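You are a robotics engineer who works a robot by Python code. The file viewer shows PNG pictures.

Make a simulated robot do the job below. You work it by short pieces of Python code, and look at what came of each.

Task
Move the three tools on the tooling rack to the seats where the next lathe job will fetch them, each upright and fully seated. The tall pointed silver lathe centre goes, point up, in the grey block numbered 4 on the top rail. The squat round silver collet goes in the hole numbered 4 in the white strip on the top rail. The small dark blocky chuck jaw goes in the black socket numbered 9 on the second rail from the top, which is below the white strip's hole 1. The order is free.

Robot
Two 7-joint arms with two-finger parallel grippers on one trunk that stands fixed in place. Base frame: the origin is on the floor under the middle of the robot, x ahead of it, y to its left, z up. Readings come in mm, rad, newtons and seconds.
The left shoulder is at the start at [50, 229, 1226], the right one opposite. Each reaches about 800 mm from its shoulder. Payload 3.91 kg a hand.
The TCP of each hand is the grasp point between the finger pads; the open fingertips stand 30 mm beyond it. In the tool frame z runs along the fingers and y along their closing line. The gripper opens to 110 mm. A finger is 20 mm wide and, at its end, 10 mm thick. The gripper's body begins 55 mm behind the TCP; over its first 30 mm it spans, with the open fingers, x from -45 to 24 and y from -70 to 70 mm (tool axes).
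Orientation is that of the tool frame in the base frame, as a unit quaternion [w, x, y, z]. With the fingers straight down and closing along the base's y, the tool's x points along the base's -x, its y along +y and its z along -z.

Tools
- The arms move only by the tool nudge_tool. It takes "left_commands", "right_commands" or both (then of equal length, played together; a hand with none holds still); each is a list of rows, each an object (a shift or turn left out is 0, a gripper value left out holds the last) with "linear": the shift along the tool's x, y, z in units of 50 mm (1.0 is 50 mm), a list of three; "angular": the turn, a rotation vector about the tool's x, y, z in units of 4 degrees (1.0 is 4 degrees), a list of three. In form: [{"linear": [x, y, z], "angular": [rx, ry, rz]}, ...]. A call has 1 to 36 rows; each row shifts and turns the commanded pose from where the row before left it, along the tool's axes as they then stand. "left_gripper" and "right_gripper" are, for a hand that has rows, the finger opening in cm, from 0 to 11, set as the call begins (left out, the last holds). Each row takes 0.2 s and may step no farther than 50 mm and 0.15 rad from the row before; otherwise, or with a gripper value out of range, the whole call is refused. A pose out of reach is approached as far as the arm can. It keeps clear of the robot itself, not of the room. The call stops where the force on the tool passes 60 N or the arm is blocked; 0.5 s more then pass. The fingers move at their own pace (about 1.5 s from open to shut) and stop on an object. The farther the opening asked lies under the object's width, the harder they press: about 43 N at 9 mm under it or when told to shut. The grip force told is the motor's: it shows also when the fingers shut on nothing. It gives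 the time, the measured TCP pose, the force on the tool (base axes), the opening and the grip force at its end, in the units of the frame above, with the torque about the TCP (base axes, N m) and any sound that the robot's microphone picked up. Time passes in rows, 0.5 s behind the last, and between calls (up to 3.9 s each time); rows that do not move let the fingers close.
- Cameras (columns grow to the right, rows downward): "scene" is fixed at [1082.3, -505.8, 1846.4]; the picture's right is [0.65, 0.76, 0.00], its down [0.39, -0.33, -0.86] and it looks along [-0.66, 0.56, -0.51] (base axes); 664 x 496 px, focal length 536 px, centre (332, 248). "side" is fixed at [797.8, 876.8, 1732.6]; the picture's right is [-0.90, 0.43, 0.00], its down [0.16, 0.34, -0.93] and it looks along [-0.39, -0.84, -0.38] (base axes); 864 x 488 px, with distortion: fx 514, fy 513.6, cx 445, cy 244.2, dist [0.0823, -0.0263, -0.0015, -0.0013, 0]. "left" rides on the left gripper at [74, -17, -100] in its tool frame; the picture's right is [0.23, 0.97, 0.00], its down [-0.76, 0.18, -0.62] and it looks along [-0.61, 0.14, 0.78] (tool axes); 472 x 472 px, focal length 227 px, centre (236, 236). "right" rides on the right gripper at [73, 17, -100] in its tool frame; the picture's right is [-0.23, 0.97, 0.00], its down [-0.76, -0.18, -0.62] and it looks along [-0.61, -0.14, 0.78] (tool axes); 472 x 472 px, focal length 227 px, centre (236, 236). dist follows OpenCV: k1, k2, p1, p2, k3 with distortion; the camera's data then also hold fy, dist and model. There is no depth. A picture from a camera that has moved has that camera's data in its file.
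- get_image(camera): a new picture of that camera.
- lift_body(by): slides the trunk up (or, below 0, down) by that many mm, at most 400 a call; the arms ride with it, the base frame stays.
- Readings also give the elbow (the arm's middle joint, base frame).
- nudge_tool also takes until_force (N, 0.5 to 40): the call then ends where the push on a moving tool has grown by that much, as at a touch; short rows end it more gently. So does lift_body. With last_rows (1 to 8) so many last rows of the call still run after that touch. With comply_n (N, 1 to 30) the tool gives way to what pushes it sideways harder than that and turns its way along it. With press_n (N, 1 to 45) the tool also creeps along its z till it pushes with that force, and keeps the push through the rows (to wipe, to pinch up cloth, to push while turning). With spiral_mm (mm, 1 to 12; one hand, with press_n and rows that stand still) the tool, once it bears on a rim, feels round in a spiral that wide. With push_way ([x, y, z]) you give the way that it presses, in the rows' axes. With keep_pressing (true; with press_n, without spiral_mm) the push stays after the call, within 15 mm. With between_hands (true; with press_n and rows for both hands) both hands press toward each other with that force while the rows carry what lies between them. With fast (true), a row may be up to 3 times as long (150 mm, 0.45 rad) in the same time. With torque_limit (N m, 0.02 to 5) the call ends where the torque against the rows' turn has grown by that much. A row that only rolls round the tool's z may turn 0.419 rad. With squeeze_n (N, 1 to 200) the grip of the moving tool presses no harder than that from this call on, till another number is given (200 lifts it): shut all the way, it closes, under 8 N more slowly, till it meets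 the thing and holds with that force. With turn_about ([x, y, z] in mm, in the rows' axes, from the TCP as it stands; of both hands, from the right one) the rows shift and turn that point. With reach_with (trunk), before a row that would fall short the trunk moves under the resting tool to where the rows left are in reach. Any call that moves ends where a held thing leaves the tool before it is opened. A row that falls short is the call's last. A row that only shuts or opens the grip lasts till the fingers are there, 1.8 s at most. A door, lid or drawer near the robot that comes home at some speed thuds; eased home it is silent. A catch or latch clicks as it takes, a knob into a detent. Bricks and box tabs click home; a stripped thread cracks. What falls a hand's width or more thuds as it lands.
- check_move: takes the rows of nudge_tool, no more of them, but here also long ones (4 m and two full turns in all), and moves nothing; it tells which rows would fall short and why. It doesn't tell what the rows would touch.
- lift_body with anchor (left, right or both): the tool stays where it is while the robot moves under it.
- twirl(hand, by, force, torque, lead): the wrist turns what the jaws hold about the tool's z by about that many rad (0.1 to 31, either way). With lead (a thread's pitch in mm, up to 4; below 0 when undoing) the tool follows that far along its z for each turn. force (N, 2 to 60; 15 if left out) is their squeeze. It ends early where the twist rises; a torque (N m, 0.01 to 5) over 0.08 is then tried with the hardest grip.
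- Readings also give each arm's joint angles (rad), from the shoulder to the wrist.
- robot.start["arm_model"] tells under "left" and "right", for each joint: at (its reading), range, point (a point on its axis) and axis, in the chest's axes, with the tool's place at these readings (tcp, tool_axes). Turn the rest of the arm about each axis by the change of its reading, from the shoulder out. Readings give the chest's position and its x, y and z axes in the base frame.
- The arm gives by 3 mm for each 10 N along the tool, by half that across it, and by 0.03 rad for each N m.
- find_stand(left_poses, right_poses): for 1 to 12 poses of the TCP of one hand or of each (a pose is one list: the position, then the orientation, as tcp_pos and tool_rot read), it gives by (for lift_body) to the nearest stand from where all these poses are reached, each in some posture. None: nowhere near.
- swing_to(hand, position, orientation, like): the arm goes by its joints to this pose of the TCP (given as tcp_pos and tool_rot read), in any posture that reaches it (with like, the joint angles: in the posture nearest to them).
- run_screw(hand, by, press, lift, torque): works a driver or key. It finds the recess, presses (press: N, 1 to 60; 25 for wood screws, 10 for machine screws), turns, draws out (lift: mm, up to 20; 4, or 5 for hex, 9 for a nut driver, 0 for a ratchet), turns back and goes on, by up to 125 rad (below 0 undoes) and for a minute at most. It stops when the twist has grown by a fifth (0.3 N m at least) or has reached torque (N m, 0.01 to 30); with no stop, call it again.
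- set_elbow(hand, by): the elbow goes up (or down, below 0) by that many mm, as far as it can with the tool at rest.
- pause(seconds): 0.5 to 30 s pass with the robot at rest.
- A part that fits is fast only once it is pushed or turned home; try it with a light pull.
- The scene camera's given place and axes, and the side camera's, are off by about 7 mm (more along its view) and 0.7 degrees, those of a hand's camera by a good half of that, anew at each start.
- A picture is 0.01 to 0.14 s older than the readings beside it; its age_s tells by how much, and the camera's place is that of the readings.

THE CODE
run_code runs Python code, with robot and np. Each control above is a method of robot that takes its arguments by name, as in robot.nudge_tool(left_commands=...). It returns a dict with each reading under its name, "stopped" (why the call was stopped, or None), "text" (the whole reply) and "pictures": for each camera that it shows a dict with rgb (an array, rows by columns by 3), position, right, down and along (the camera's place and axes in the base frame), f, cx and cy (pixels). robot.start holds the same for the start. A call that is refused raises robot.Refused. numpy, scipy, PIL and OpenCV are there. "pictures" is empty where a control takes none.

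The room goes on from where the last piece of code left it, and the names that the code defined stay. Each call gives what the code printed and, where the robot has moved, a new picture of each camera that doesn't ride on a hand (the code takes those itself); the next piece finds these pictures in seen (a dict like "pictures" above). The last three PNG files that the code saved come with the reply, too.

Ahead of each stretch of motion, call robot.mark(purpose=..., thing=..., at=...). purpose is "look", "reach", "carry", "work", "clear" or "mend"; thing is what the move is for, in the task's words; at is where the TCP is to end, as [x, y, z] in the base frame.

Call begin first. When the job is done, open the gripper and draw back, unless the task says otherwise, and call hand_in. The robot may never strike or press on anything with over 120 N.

Request:
begin()

```text
The code runs in /workdir/runs/start0.
time_s: 0.0
left_tcp_pos: [385.4, 230.1, 1453.3]
left_tool_rot: [0.0, -0.001, 1.0, -0.001]
left_wrist_force: [1.5, -0.8, -0.2]
left_ft_torque: [0.01, 0.03, -0.01]
left_finger_gap: 109.7
left_grip_force: 0.0
left_joint angles: [2.855, 0.407, -2.381, 1.133, -0.543, 2.011, -2.674]
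left_elbow: [142.8, 337.8, 1498.4]
right_tcp_pos: [386.8, -228.4, 1453.5]
right_tool_rot: [0.001, 0.0, 1.0, 0.0]
right_wrist_force: [0.0, -0.3, 0.4]
right_ft_torque: [0.0, 0.0, -0.03]
right_finger_gap: 110.1
right_grip_force: 0.1
right_joint angles: [2.855, 0.407, -2.379, 1.134, -0.545, 2.011, -2.674]
right_elbow: [144.5, -337.6, 1499.2]
trunk travel left (down, up): [-446.0, 57.0]
chest position: [0.1, -0.3, 1225.8]
chest axes: [[1.0, 0.0, 0.0], [0.0, 1.0, 0.0], [0.0, 0.0, 1.0]]
at 0 s; pictures: scene, side
```

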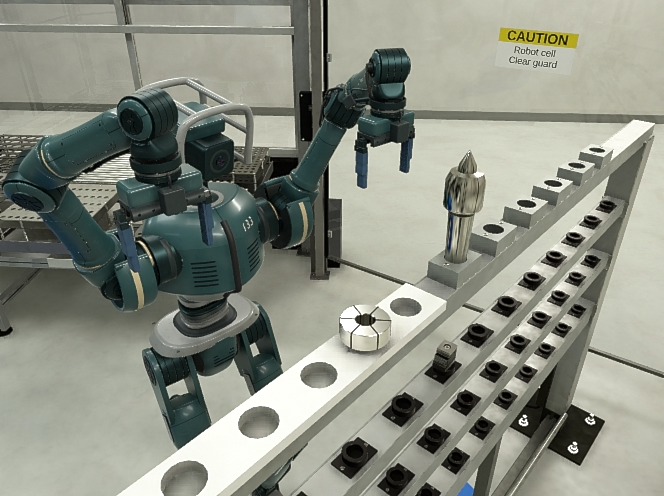

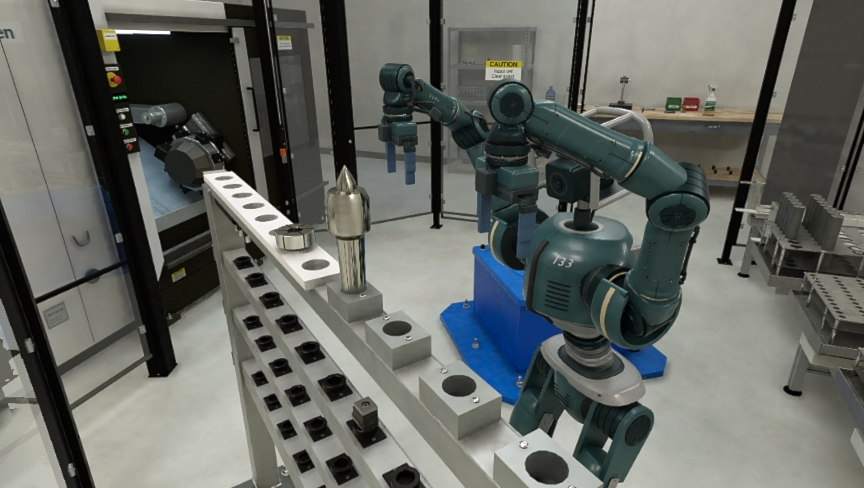

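```python
from PIL import Image
import json
print(robot.start.keys())
print(robot.start['arm_model'])
P={}
for c in ['scene','side','left','right']:
    r=robot.get_image(camera=c)
    p=r['pictures'][c]; P[c]=p
    print(c,{k:v for k,v in p.items() if k!='rgb'})
def sv(p,name,s=2,box=None):
    im=Image.fromarray(np.asarray(p['rgb']).astype(np.uint8))
    if box: im=im.crop(box)
    im=im.resize((int(im.width*s),int(im.height*s)),Image.LANCZOS); im.save(name)
sv(P['scene'],'scene.png');sv(P['left'],'left.png');sv(P['right'],'right.png')
```

```text
dict_keys(['stopped', 'text', 'time_s', 'left_tcp_pos', 'left_tool_rot', 'left_wrist_force', 'left_ft_torque', 'left_finger_gap', 'left_grip_force', 'left_joint angles', 'left_elbow', 'right_tcp_pos', 'right_tool_rot', 'right_wrist_force', 'right_ft_torque', 'right_finger_gap', 'right_grip_force', 'right_joint angles', 'right_elbow', 'trunk travel left (down, up)', 'chest position', 'chest axes', 'pictures', 'arm_model'])
{'left': {'at': [2.85623, 0.40579, -2.3808, 1.13185, -0.54367, 2.00992, -2.67419], 'range': [[-1.15192, 2.96706], [-0.40143, 2.56563], [-2.56563, 2.56563], [0.03491, 2.51327], [-2.86234, 2.86234], [-2.00713, 2.00713], [-3.00197, 3.00197]], 'point': [[50.0, 164.6, 0.0], [50.0, 229.0, 0.0], [74.1, 265.7, 82.0], [145.6, 338.7, 274.4], [221.4, 312.3, 330.9], [386.3, 229.5, 417.8], [386.3, 229.5, 362.8]], 'axis': [[0.0, -1.0, 0.0], [-0.9595, 0.0, 0.2816], [-0.2587, -0.3948, -0.8816], [0.581, 0.6655, -0.4685], [-0.8085, 0.4057, -0.4264], [0.4488, 0.8936, -0.0008], [-0.0009, 0.0013, 1.0]], 'slides': [False, False, False, False, False, False, False], 'tcp': [386.5, 229.3, 227.8], 'tool_axes': [[-1.0, -0.0019, -0.0009], [-0.0019, 1.0, -0.0013], [0.0009, -0.0013, -1.0]]}, 'right': {'at': [2.85606, 0.40684, -2.37836,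 1.13394, -0.54542, 2.00992, -2.67367], 'range': [[-1.15192, 2.96706], [-0.40143, 2.56563], [-2.56563, 2.56563], [0.03491, 2.51327], [-2.86234, 2.86234], [-2.00713, 2.00713], [-3.00197, 3.00197]], 'point': [[50.0, -164.6, 0.0], [50.0, -229.0, 0.0], [74.1, -265.8, 81.9], [145.6, -339.0, 274.3], [221.3, -312.4, 330.7], [386.0, -229.2, 417.7], [386.1, -229.2, 362.7]], 'axis': [[0.0, -1.0, 0.0], [0.9595, 0.0, -0.2817], [0.2587, -0.3958, 0.8811], [-0.5827, 0.6636, 0.4692], [0.8075, 0.4078, 0.4262], [-0.4507, 0.8927, -0.0001], [0.0011, 0.0004, -1.0]], 'slides': [False, False, False, False, False, False, False], 'tcp': [386.2, -229.1, 227.7], 'tool_axes': [[-1.0, 0.0004, -0.0011], [0.0004, 1.0, 0.0004], [0.0011, 0.0004, -1.0]]}}
scene {'position': array([1082.3, -505.8, 1846.4]), 'right': array([0.6488, 0.761 , 0.    ]), 'down': array([ 0.3867, -0.3297, -0.8613]), 'along': array([-0.6554,  0.5588, -0.5081]), 'f': 536.5, 'cx': 332.0, 'cy': 248.0, 'age_s': 0.06}
side {'position': array([ 797.8,  876.8, 1732.6]), 'right': array([-0.9048,  0.4258,  0.    ]), 'down': array([ 0.161 ,  0.3421, -0.9258]), 'along': array([-0.3942, -0.8377, -0.3781]), 'f': 514.0, 'cx': 445.0, 'cy': 244.2, 'fy': 513.6, 'dist': array([ 0.0823, -0.0263, -0.0015, -0.0013,  0.    ]), 'model': 'radial', 'age_s': 0.054}
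left {'position': array([ 313.4,  211.8, 1552.4]), 'right': array([-0.2283,  0.9736, -0.0015]), 'down': array([0.7608, 0.1793, 0.6237]), 'along': array([ 0.6075,  0.1412, -0.7817]), 'f': 226.9, 'cx': 236.0, 'cy': 236.0, 'age_s': 0.032}
right {'position': array([ 313.1, -211.5, 1554.1]), 'right': array([0.2285, 0.9736, 0.0015]), 'down': array([ 0.7602, -0.1794,  0.6245]), 'along': array([ 0.6083, -0.1416, -0.781 ]), 'f': 226.9, 'cx': 236.0, 'cy': 236.0, 'age_s': 0.025}
at 0 s; pictures: scene.png, left.png, right.png
```

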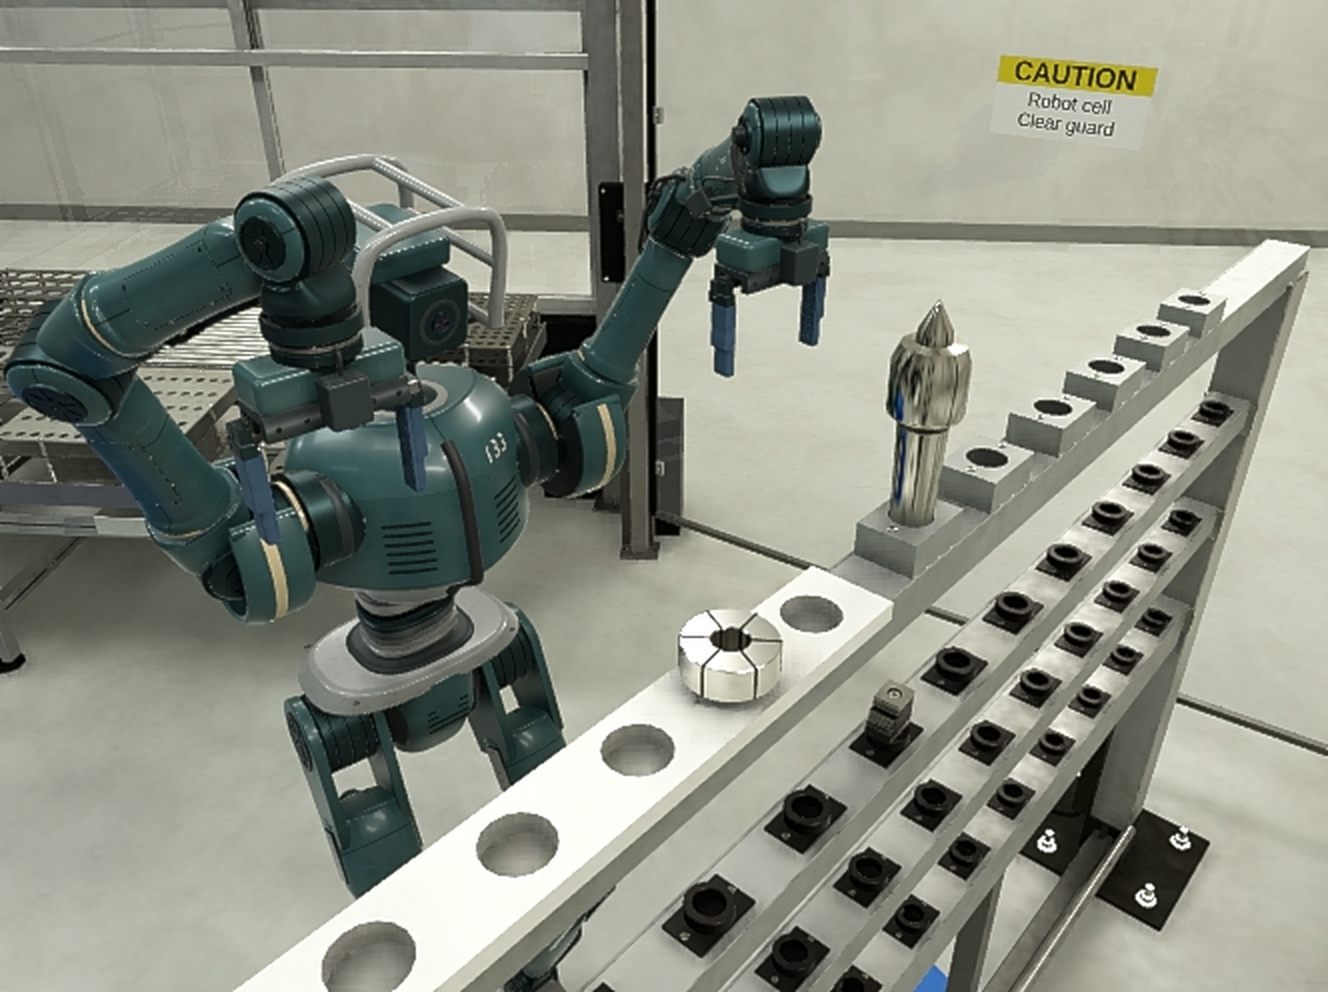

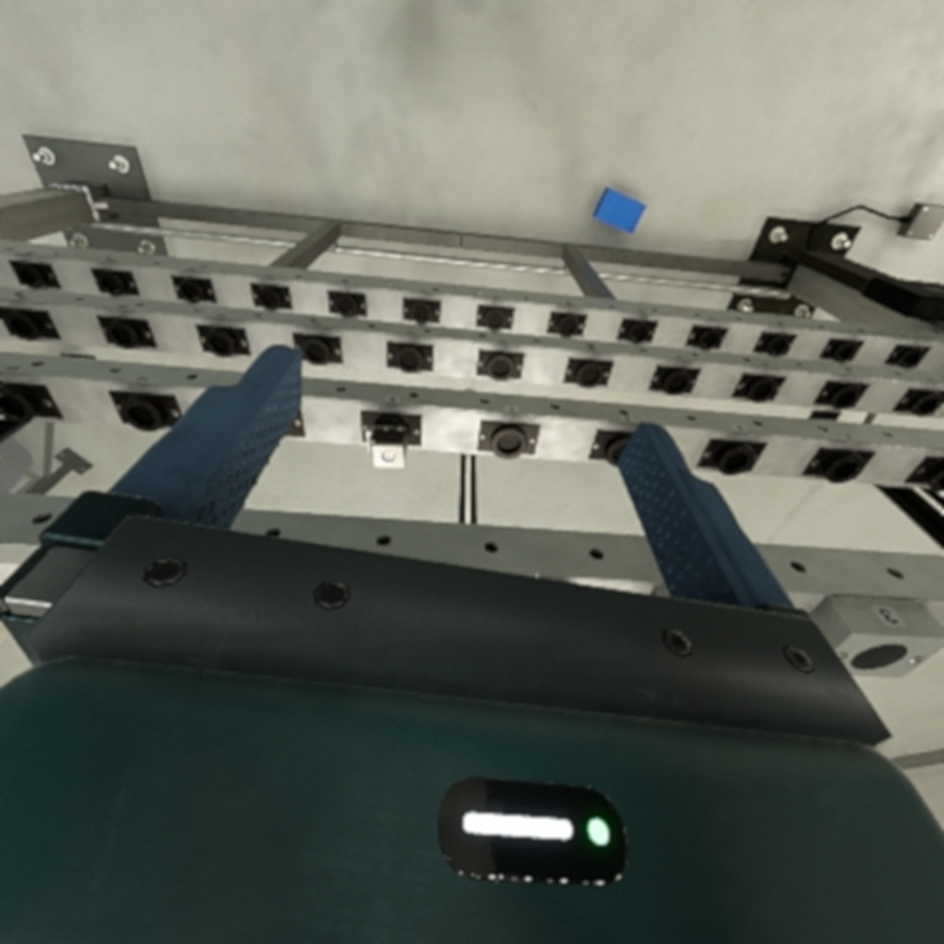

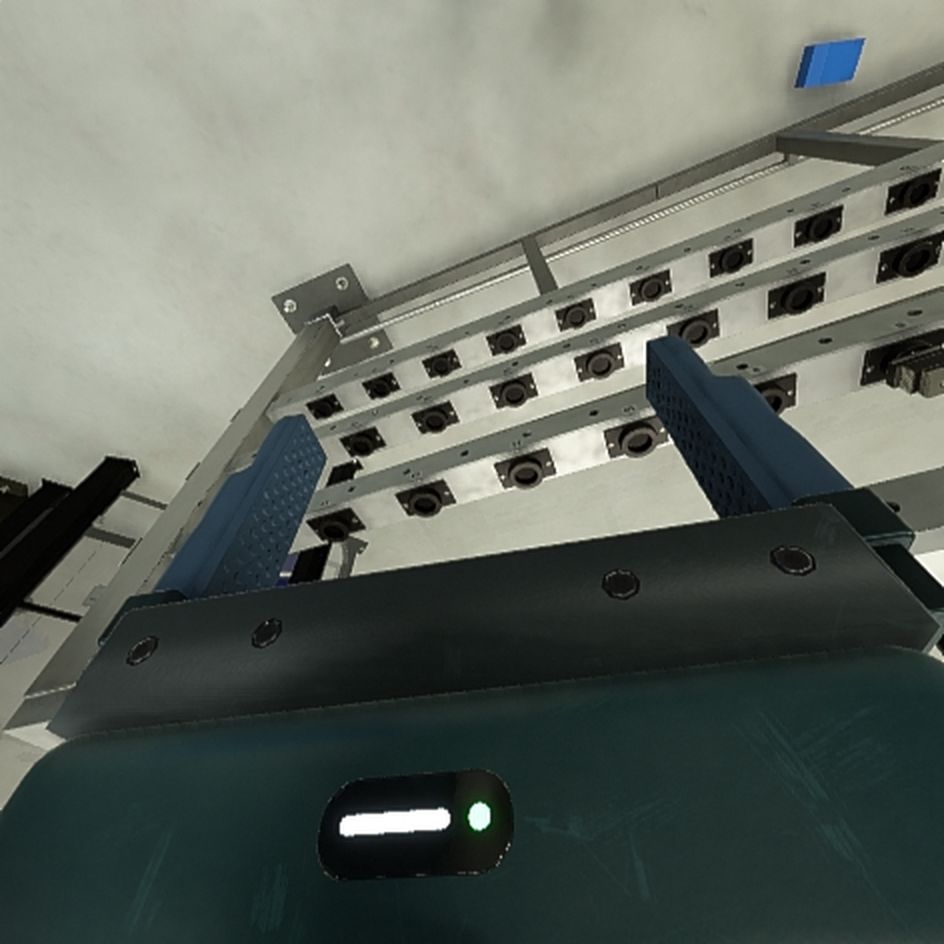

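```python
sv(P['side'],'a.png',3,(180,140,620,488))
sv(P['scene'],'b.png',4,(310,130,630,400))
im=Image.fromarray(P['left']['rgb']).rotate(180).crop((0,110,472,350)).resize((472*4,240*4),Image.LANCZOS); im.save('c.png')
```

```text
at 0 s; pictures: a.png, b.png, c.png
```

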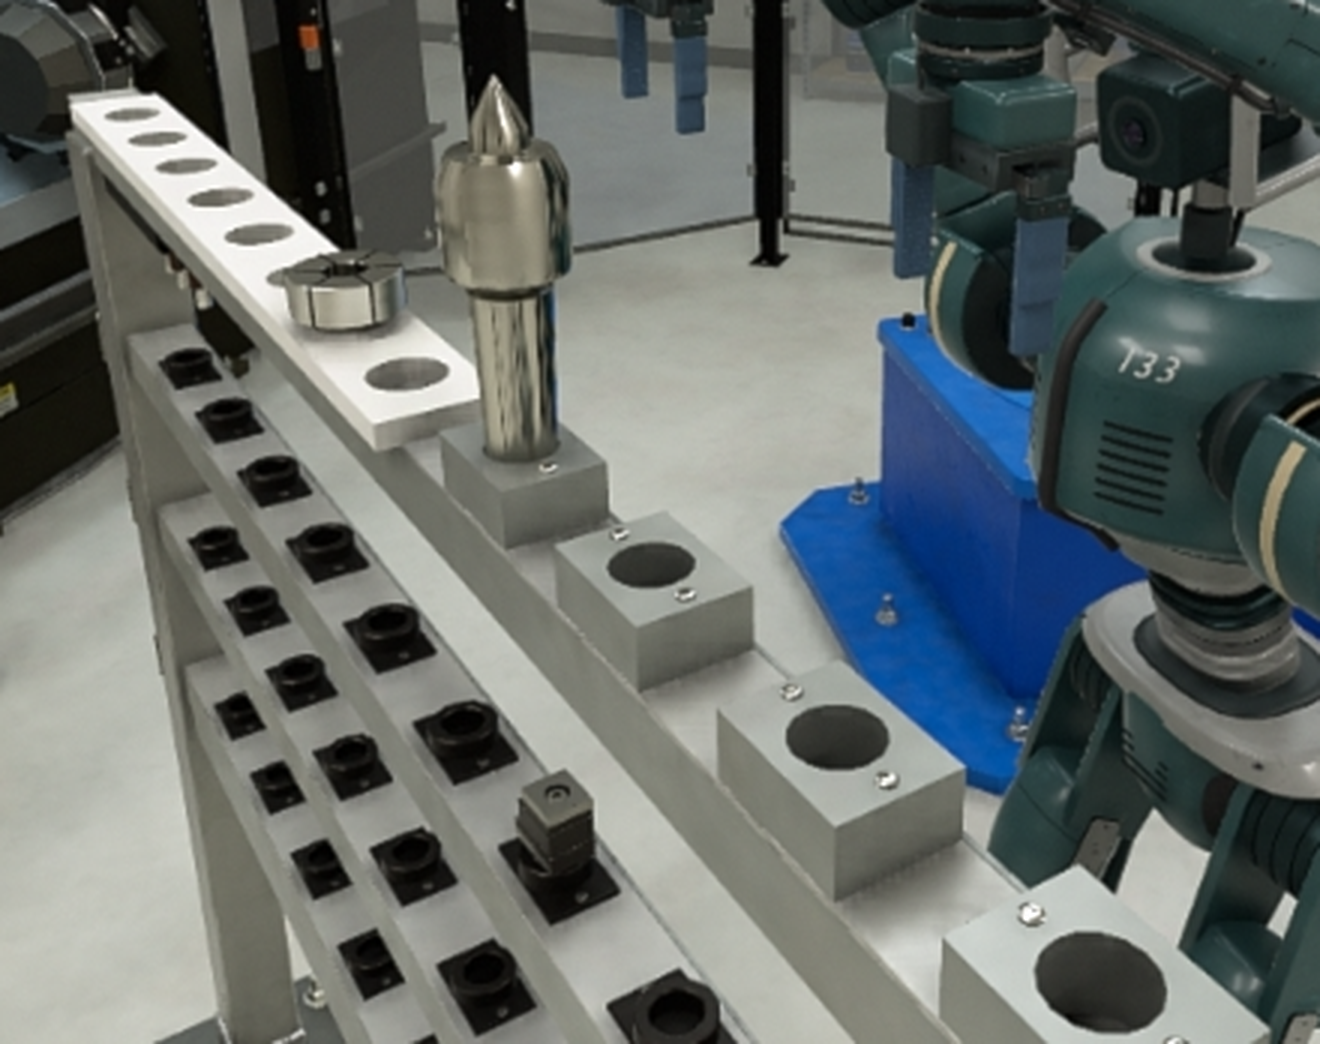

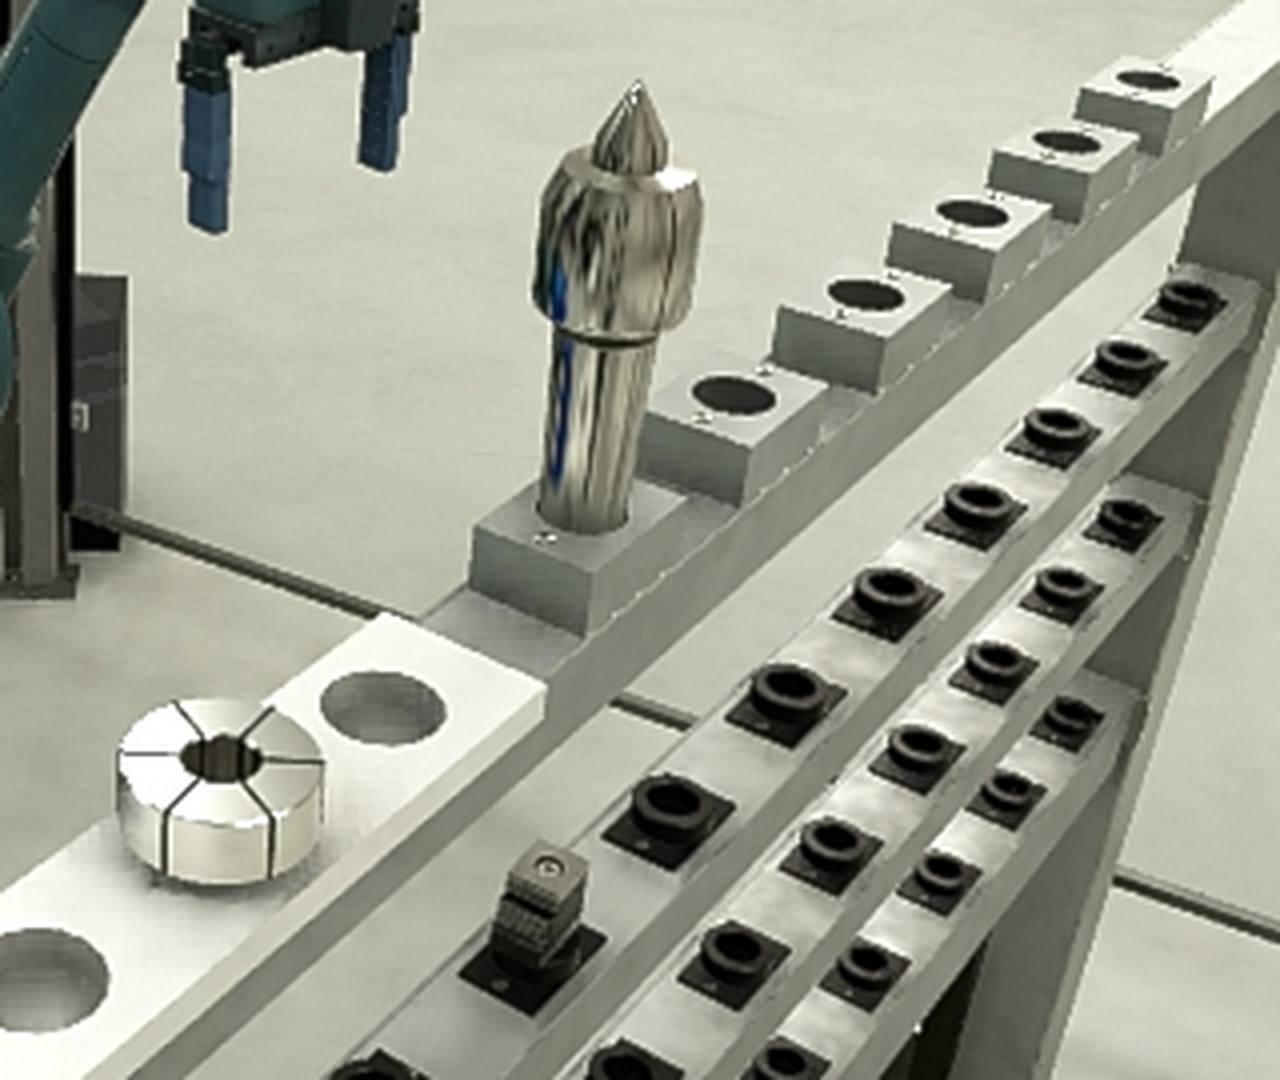

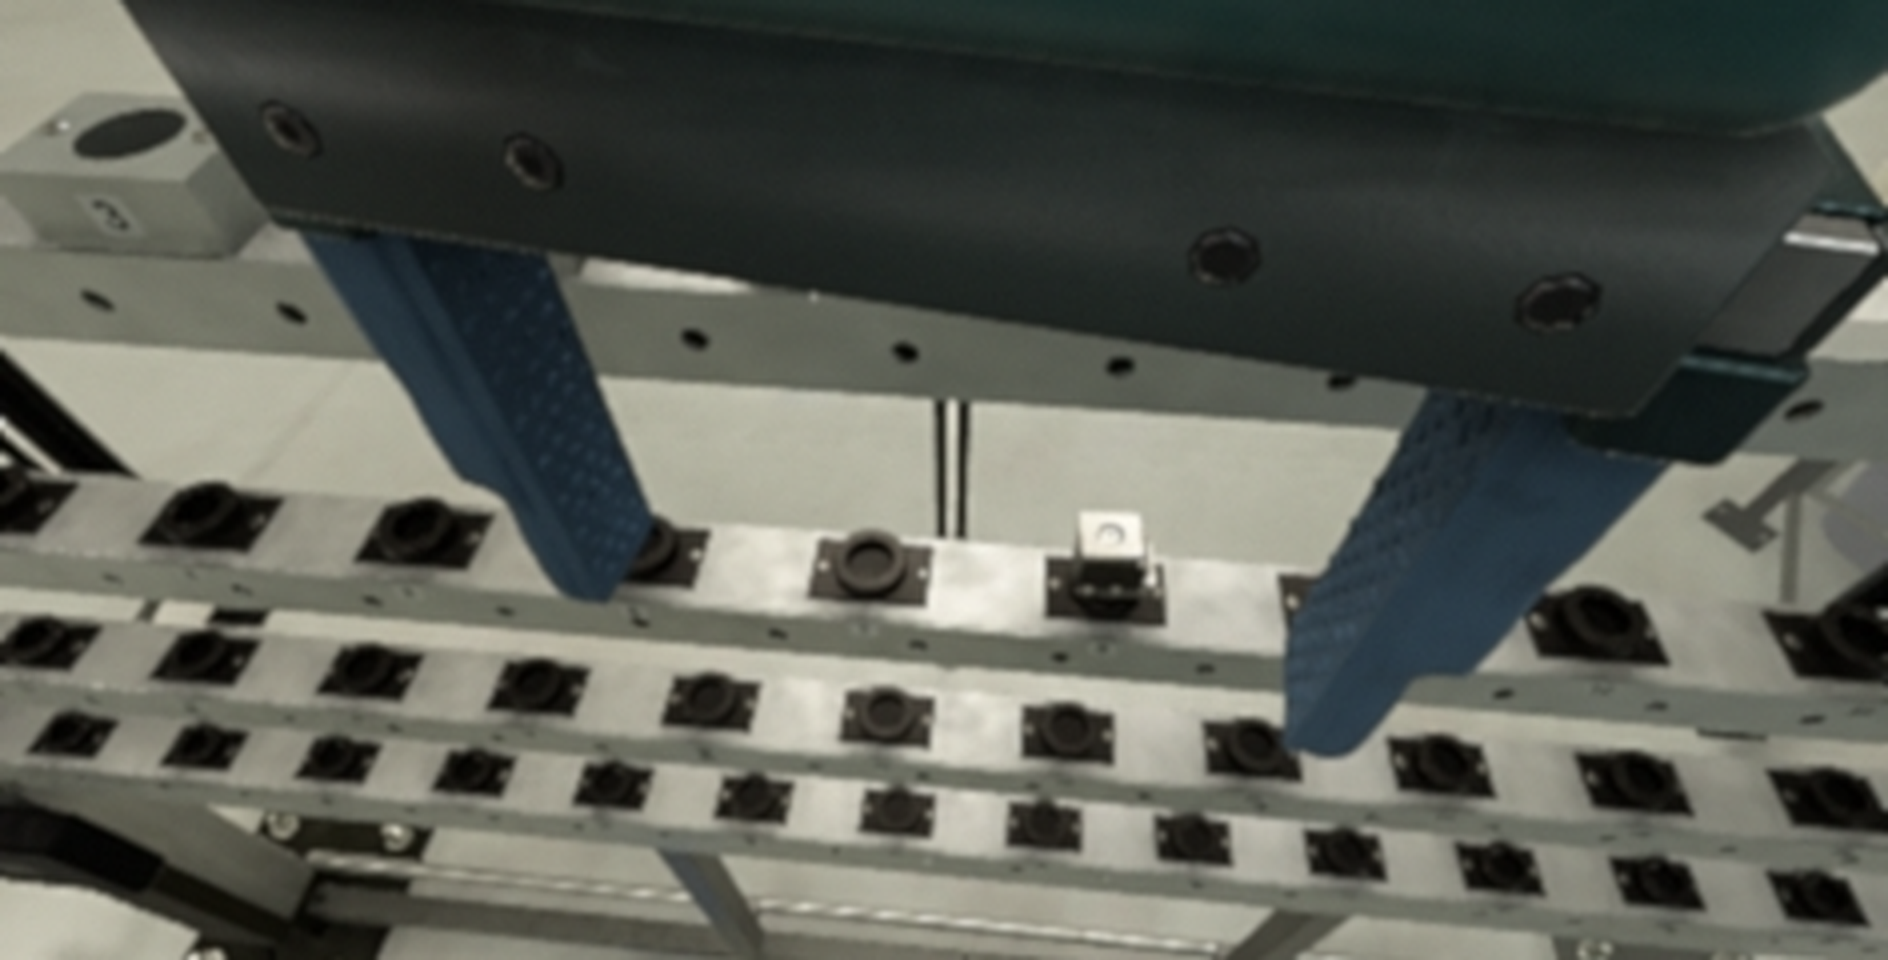

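```python
import cv2
from scipy.spatial.transform import Rotation as Rot
np.set_printoptions(precision=2,suppress=True,linewidth=160)
def ray(p,u,v):
    fy=p.get('fy',p['f'])
    if 'dist' in p and p['dist'] is not None:
        K=np.array([[p['f'],0,p['cx']],[0,fy,p['cy']],[0,0,1]],float)
        x,y=cv2.undistortPoints(np.array([[[u,v]]],float),K,np.array(p['dist'],float))[0,0]
    else: x,y=(u-p['cx'])/p['f'],(v-p['cy'])/fy
    d=np.array(p['along'])+x*np.array(p['right'])+y*np.array(p['down'])
    return np.array(p['position'],float),d/np.linalg.norm(d)
def proj(p,X):
    d=np.asarray(X,float)-p['position']
    z=d@p['along'];x=d@p['right']/z;y=d@p['down']/z
    if 'dist' in p:
        k1,k2,p1,p2,k3=p['dist'];r2=x*x+y*y;k=1+k1*r2+k2*r2*r2+k3*r2**3
        x,y=x*k+2*p1*x*y+p2*(r2+2*x*x),y*k+p1*(r2+2*y*y)+2*p2*x*y
    return np.stack([p['cx']+p['f']*x,p['cy']+p.get('fy',p['f'])*y],-1)
def tri(obs):
    A=np.zeros((3,3));b=np.zeros(3);rs=[ray(*o) for o in obs]
    for o,d in rs:
        M=np.eye(3)-np.outer(d,d);A+=M;b+=M@o
    X=np.linalg.solve(A,b)
    return X,[round(float(np.linalg.norm(np.cross(X-o,d))),1) for o,d in rs]
def onz(p,u,v,z):
    o,d=ray(p,u,v);return o+d*(z-o[2])/d[2]
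sc=lambda u,v:(P['scene'],310+u/4,130+v/4)
sd=lambda u,v:(P['side'],180+u/3,140+v/3)
lf=lambda u,v:(P['left'],472-u/4,472-110-v/4)
F={'tip':[sc(638,80),sd(494,74)],'h1':[sc(383,708),sd(406,374)],'collet':[sc(221,757),sd(345,268)],
'B2':[sc(734,395),sd(651,564)],'B3':[sc(866,294),sd(837,737)],'B4':[sc(973,213),sd(1101,981)],'jaw':[sc(547,866),sd(557,793)],
'jaw3':[sc(547,866),sd(557,793),lf(1110,535)],
'h4':[(P['scene'],518/2,843/2),sd(258,234)],'h5':[(P['scene'],369/2,960/2),sd(220,197)],
's+1':[sc(668,800),sd(680,1012)],'s-1':[(P['scene'],807/2,807/2),sd(466,722)],'s-2':[(P['scene'],710/2,902/2),sd(388,622)]}
for k,o in F.items(): print(k,*tri(o))
print(onz(*lf(130,133),1330))
```

```text
tip [ 620.44  164.51 1558.79] [1.5, 1.5]
h1 [ 648.69   13.25 1347.6 ] [0.2, 0.2]
collet [ 662.19  -87.26 1383.15] [0.4, 0.4]
B2 [ 601.04  304.52 1363.5 ] [1.2, 1.2]
B3 [ 580.08  449.54 1363.12] [1.2, 1.2]
B4 [ 560.08  587.59 1363.09] [1.8, 1.8]
jaw [ 618.34  182.01 1153.27] [0.3, 0.3]
jaw3 [ 619.4   186.22 1154.82] [4.4, 1.7, 4.8]
h4 [ 691.89 -285.26 1348.5 ] [0.9, 0.9]
h5 [ 706.61 -388.83 1348.76] [0.8, 0.8]
s+1 [ 597.61  315.51 1110.75] [0.5, 0.5]
s-1 [ 638.46   41.71 1111.86] [0.8, 0.8]
s-2 [ 659.04  -95.   1112.19] [0.4, 0.4]
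[ 613.98  669.86 1330.  ]
at 0 s; pictures: none, as the robot has not moved
```

```python
from PIL import ImageDraw
def crop(p,box,s,gain=1.0,grid=10,gamma=1.0):
    a=np.clip(255*(np.asarray(p['rgb']).astype(float)/255)**gamma*gain,0,255).astype(np.uint8)
    im=Image.fromarray(a).crop(box); im=im.resize((im.width*s,im.height*s),Image.BICUBIC)
    d=ImageDraw.Draw(im)
    if grid:
        for u in range((box[0]//grid+1)*grid,box[2],grid):
            d.line([((u-box[0])*s,0),((u-box[0])*s,8)],fill='red'); d.text(((u-box[0])*s+2,8),str(u),fill='red')
        for v in range((box[1]//grid+1)*grid,box[3],grid):
            d.line([(0,(v-box[1])*s),(8,(v-box[1])*s)],fill='red'); d.text((10,(v-box[1])*s-5),str(v),fill='red')
    return im
def hcat(ims,name):
    W=sum(i.width for i in ims);H=max(i.height for i in ims);o=Image.new('RGB',(W,H));x=0
    for i in ims:o.paste(i,(x,0));x+=i.width
    o.save(name)
hcat([crop(P['side'],(335,385,395,455),12,gamma=0.6),crop(P['scene'],(415,325,475,395),12,gamma=0.6)],'a.png')
hcat([crop(P['side'],(260,210,345,295),9),crop(P['scene'],(330,280,430,365),9)],'b.png')
hcat([crop(P['side'],(310,155,390,330),6),crop(P['scene'],(420,140,500,300),6)],'c.png')
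```

```text
at 0 s; pictures: a.png, b.png, c.png
```

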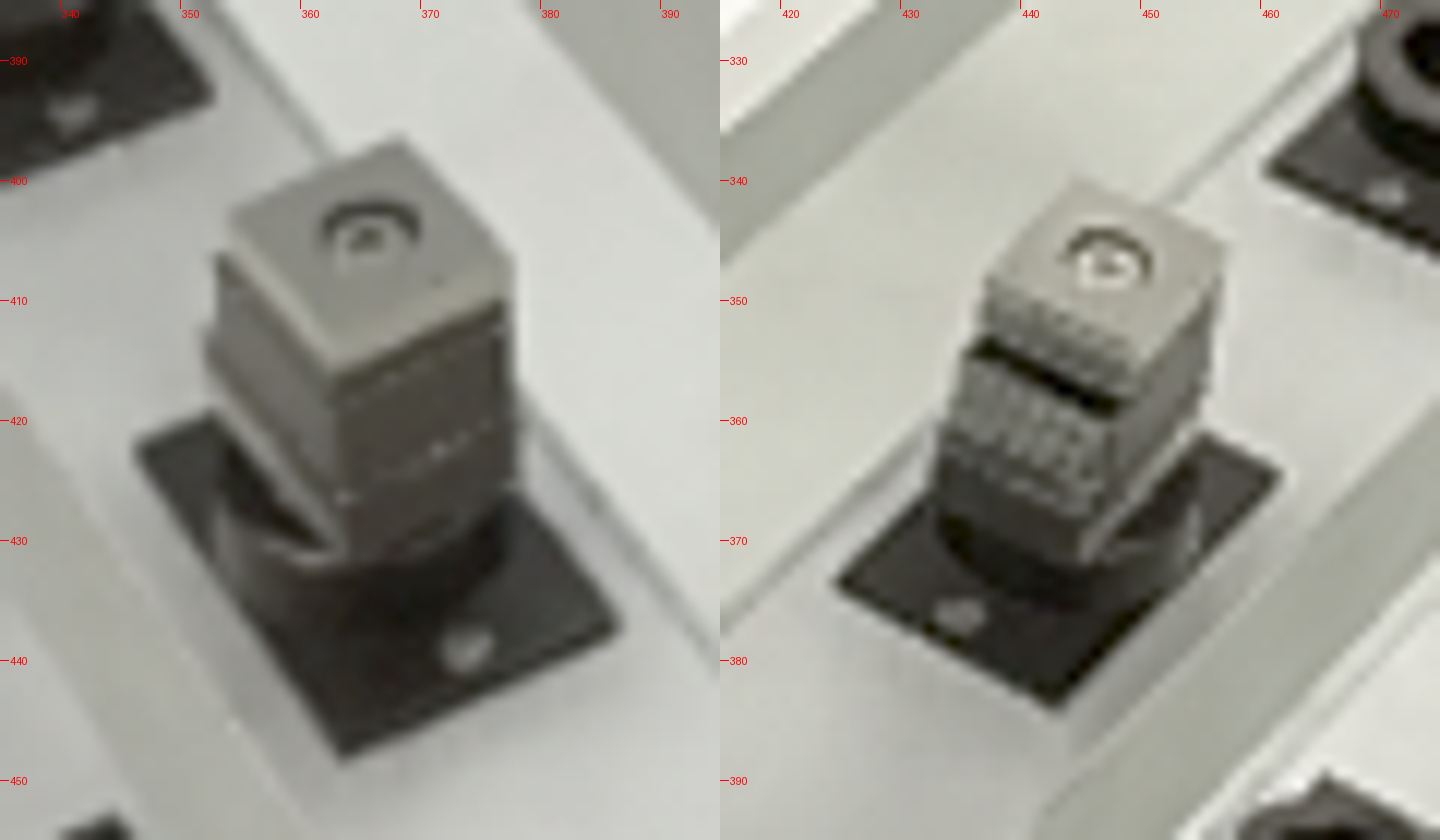

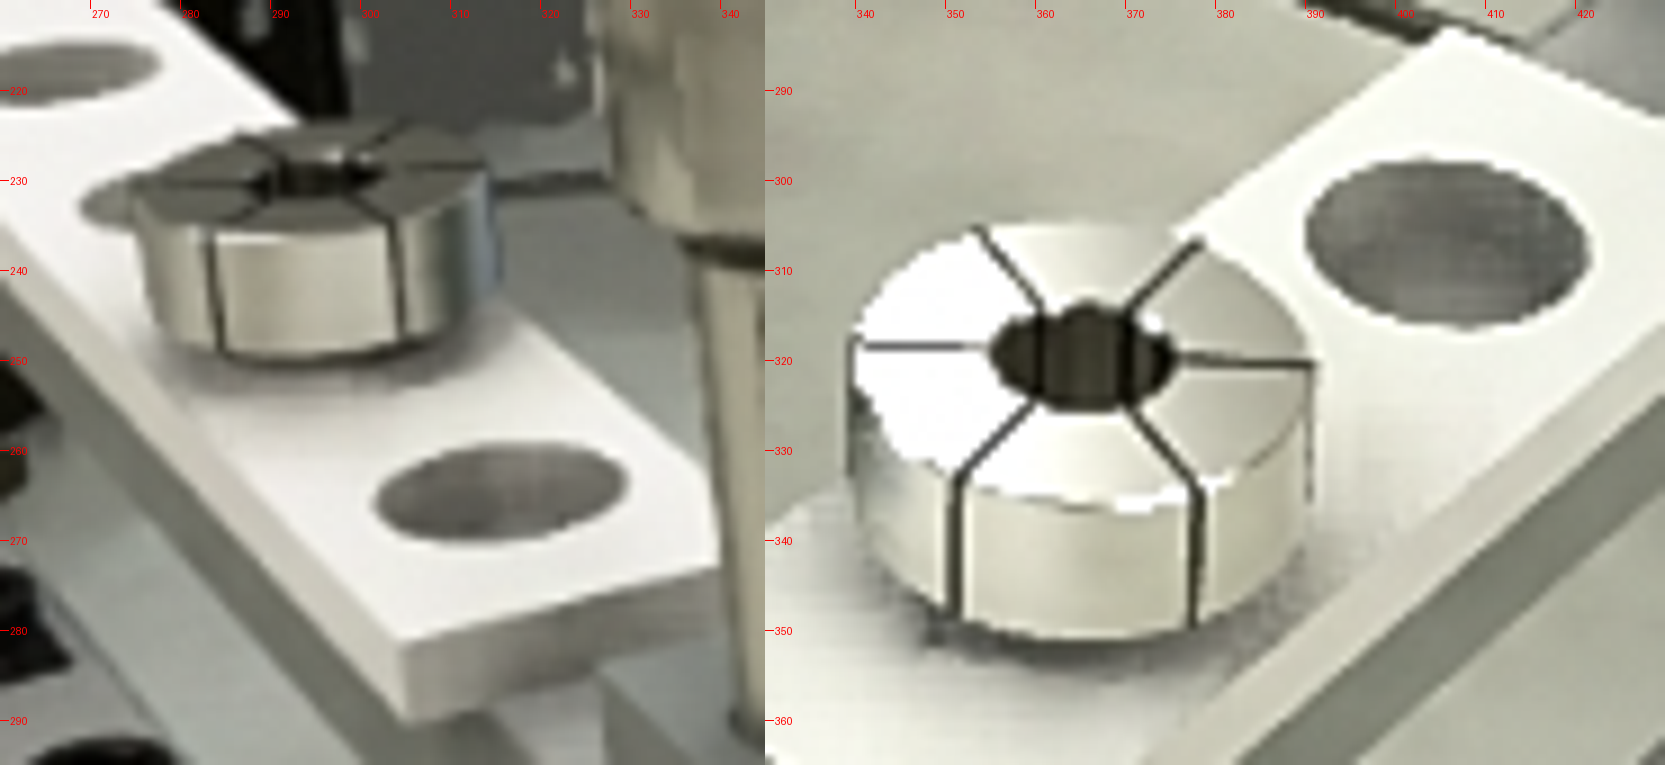

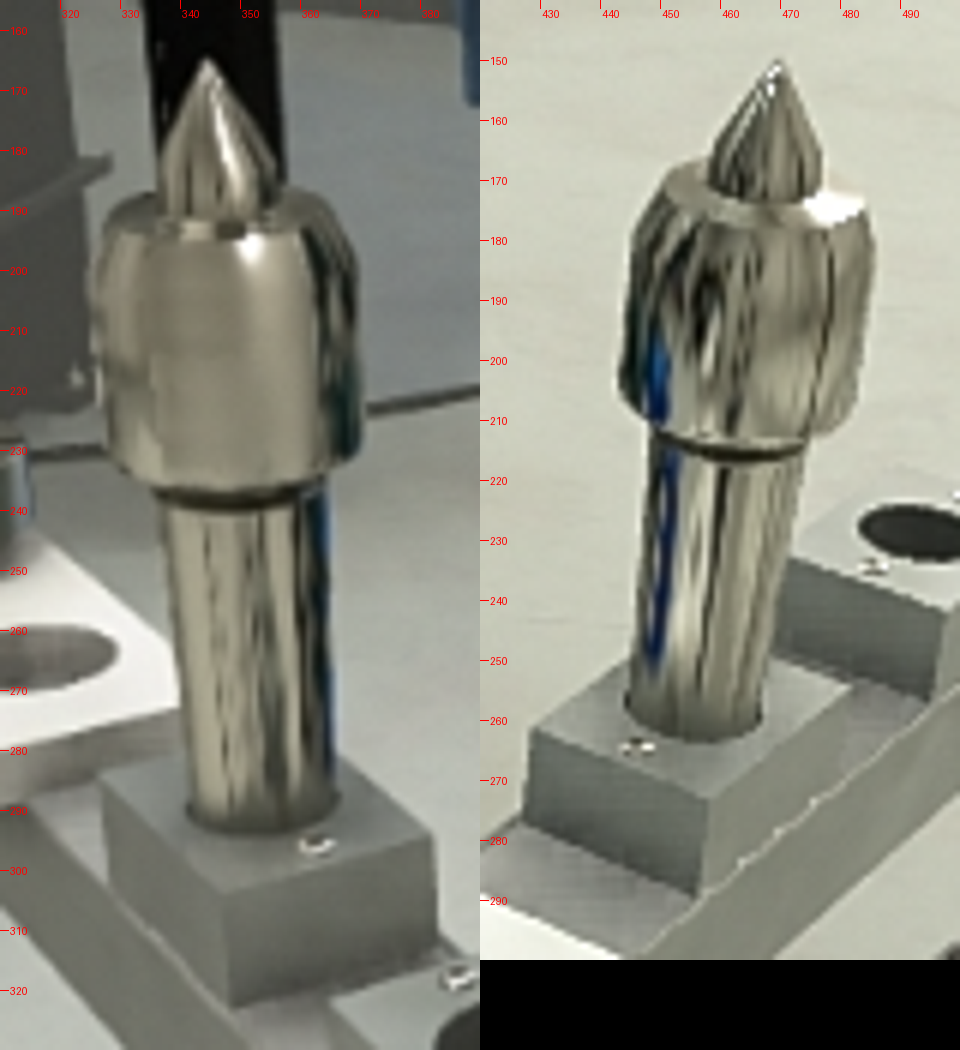

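```python
from scipy import ndimage as ndi
from scipy.optimize import least_squares
def gray(p): return np.asarray(p['rgb']).astype(float).mean(2)
def samp(g,uv): return ndi.map_coordinates(g,[uv[...,1]-0.5,uv[...,0]-0.5],order=1,mode='nearest')
def fitcirc(p,C,r,w=6,sign=1,angs=None,it=3):
    g=gray(p);C=np.array(C,float)
    if angs is None: angs=np.linspace(0,2*np.pi,72,endpoint=False)
    for k in range(it):
        pts=[]
        for a in angs:
            e=np.array([np.cos(a),np.sin(a),0]);rr=np.linspace(r-w,r+w,81)
            v=samp(g,proj(p,C+rr[:,None]*e))*sign
            dv=ndi.gaussian_filter1d(v,3,order=1);dv=np.clip(dv,0,None)
            if dv.max()<=0: continue
            ww=np.clip(dv-0.4*dv.max(),0,None)
            pts.append(C+e*(ww@rr/ww.sum()))
        pts=np.array(pts)
        s=least_squares(lambda q:np.hypot(pts[:,0]-q[0],pts[:,1]-q[1])-q[2],[C[0],C[1],r],loss='soft_l1',f_scale=0.3)
        C[:2]=s.x[:2];r=s.x[2]
    return C,r,np.std(s.fun)
U=np.array([-0.144,0.9896,0]);N=np.array([0.9896,0.144,0]);Z=np.array([0,0,1.])
OBS=[] # (cam key, feature, uv)
for c,ks in [('scene',[1,3,4,5]),('side',[1,4,5,6,7,8])]:
    for k in ks:
        C,r,e=fitcirc(P[c],np.array([648.7,13.2,1348])-U*101*(k-1),25,w=10)
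        print(c,'h',k,C,round(r,2),round(e,2)); OBS.append((c,('h',k),proj(P[c],C)))
for c,ks in [('scene',[5,4,3,2,1]),('side',[5,4,3]),('left',[3])]:
    for k in ks:
        C0=np.array([580,448,1363])-U*143*(k-4)
        if c=='left': C0=onz(*lf(130,133),1363)
        C,r,e=fitcirc(P[c],C0,20,w=6)
        print(c,'b',k,C,round(r,2),round(e,2)); OBS.append((c,('b',k),proj(P[c],C)))
S=lambda u,v:(P['side'],335+u/12,385+v/12); Sc=lambda u,v:(P['scene'],415+(u-720)/12,325+v/12)
print('jaw top side',[onz(*S(*q),1153.3) for q in [(228,212),(400,135),(514,258),(335,345)]])
print('jaw top scene',[onz(*Sc(*q),1153.3) for q in [(1080,177),(1228,243),(1135,345),(987,272)]])
print('plate',tri([S(133,447),Sc(1057,712)]),tri([S(342,764),Sc(1284,475)]))
for nm,c,w,X in [('collet','scene',(1313-848)/9,[662,-87,1375]),('collet','side',(497-138)/9,[662,-87,1370]),('body','side',(361-94)/6,[620,164,1490]),('body','scene',(868-622)/6,[620,164,1490]),('shank top','side',(329-160)/6,[620,164,1450]),('shank bot','side',(334-191)/6,[620,164,1370])]:
    print(nm,w*((np.array(X)-P[c]['position'])@P[c]['along'])/P[c]['f'])
```

```text
scene h 1 [ 648.93   12.83 1348.  ] 24.03 0.33
scene h 3 [ 676.21 -181.97 1348.  ] 24.16 0.25
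scene h 4 [ 690.71 -285.37 1348.  ] 24.19 0.25
scene h 5 [ 705.06 -388.6  1348.  ] 24.19 3.49
side h 1 [ 647.89   14.02 1348.  ] 24.16 0.4
side h 4 [ 691.96 -284.38 1348.  ] 23.77 0.94
side h 5 [ 706.79 -387.94 1348.  ] 23.99 0.77
side h 6 [ 722.12 -489.73 1348.  ] 23.57 1.05
side h 7 [ 736.77 -586.93 1348.  ] 23.66 0.72
side h 8 [ 750.45 -685.01 1348.  ] 23.28 0.83
scene b 5 [ 602.48  303.7  1363.  ] 19.08 0.44
scene b 4 [ 582.38  447.29 1363.  ] 18.81 0.47
scene b 3 [ 563.16  584.42 1363.  ] 18.91 0.62
scene b 2 [ 543.42  725.06 1363.  ] 18.37 0.83
scene b 1 [ 524.12  864.49 1363.  ] 18.33 0.74
side b 5 [ 599.54  303.31 1363.  ] 19.49 0.21
side b 4 [ 578.36  448.25 1363.  ] 19.54 0.16
side b 3 [ 558.03  586.33 1363.  ] 19.63 0.13
left b 3 [ 569.19  601.48 1363.  ] 18.91 0.37
jaw top side [array([ 634.51,  169.24, 1153.3 ]), array([ 607.87,  163.85, 1153.3 ]), array([ 601.37,  195.9 , 1153.3 ]), array([ 628.84,  202.11, 1153.3 ])]
jaw top scene [array([ 603.65,  195.03, 1153.3 ]), array([ 629.71,  200.44, 1153.3 ]), array([ 635.5 ,  169.64, 1153.3 ]), array([ 608.95,  165.24, 1153.3 ])]
plate (array([ 646.06,  145.84, 1097.68]), [0.7, 0.7]) (array([ 635.77,  217.9 , 1097.2 ]), [0.2, 0.2])
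collet 72.13190556073316
collet 77.45015091223519
body 65.70488892996107
body 65.59713420316868
shank top 42.41726725680933
shank bot 37.294083767833975
at 0 s; pictures: none, as the robot has not moved
```

```python
O=np.array([618.5,182,0.])
def ortho(p,z,u0,u1,n0,n1,s=1.5,gamma=0.6,O=O):
    uu=np.arange(u1,u0,-1/s)-0.5/s;nn=np.arange(n1,n0,-1/s)-0.5/s
    X=O+uu[None,:,None]*U+nn[:,None,None]*N+Z*z
    uv=proj(p,X)
    a=cv2.remap(np.asarray(p['rgb']).astype(np.uint8),(uv[...,0]-0.5).astype(np.float32),(uv[...,1]-0.5).astype(np.float32),cv2.INTER_CUBIC)
    return Image.fromarray((255*(a/255.)**gamma).astype(np.uint8))
def vcat(ims,name):
    W=max(i.width for i in ims);H=sum(i.height for i in ims);o=Image.new('RGB',(W,H));y=0
    for i in ims:o.paste(i,(0,y));y+=i.height
    o.save(name)
vcat([ortho(P[c],1097.4,-900,700,-60,60,1.2) for c in P],'a.png')
hcat([crop(P['scene'],(345,100,425,195),8),crop(P['scene'],(105,165,225,285),7)],'b.png')
hcat([crop(P['side'],(465,155,550,265),8),crop(P['side'],(372,115,430,195),8)],'c.png')
```

```text
at 0 s; pictures: a.png, b.png, c.png
```

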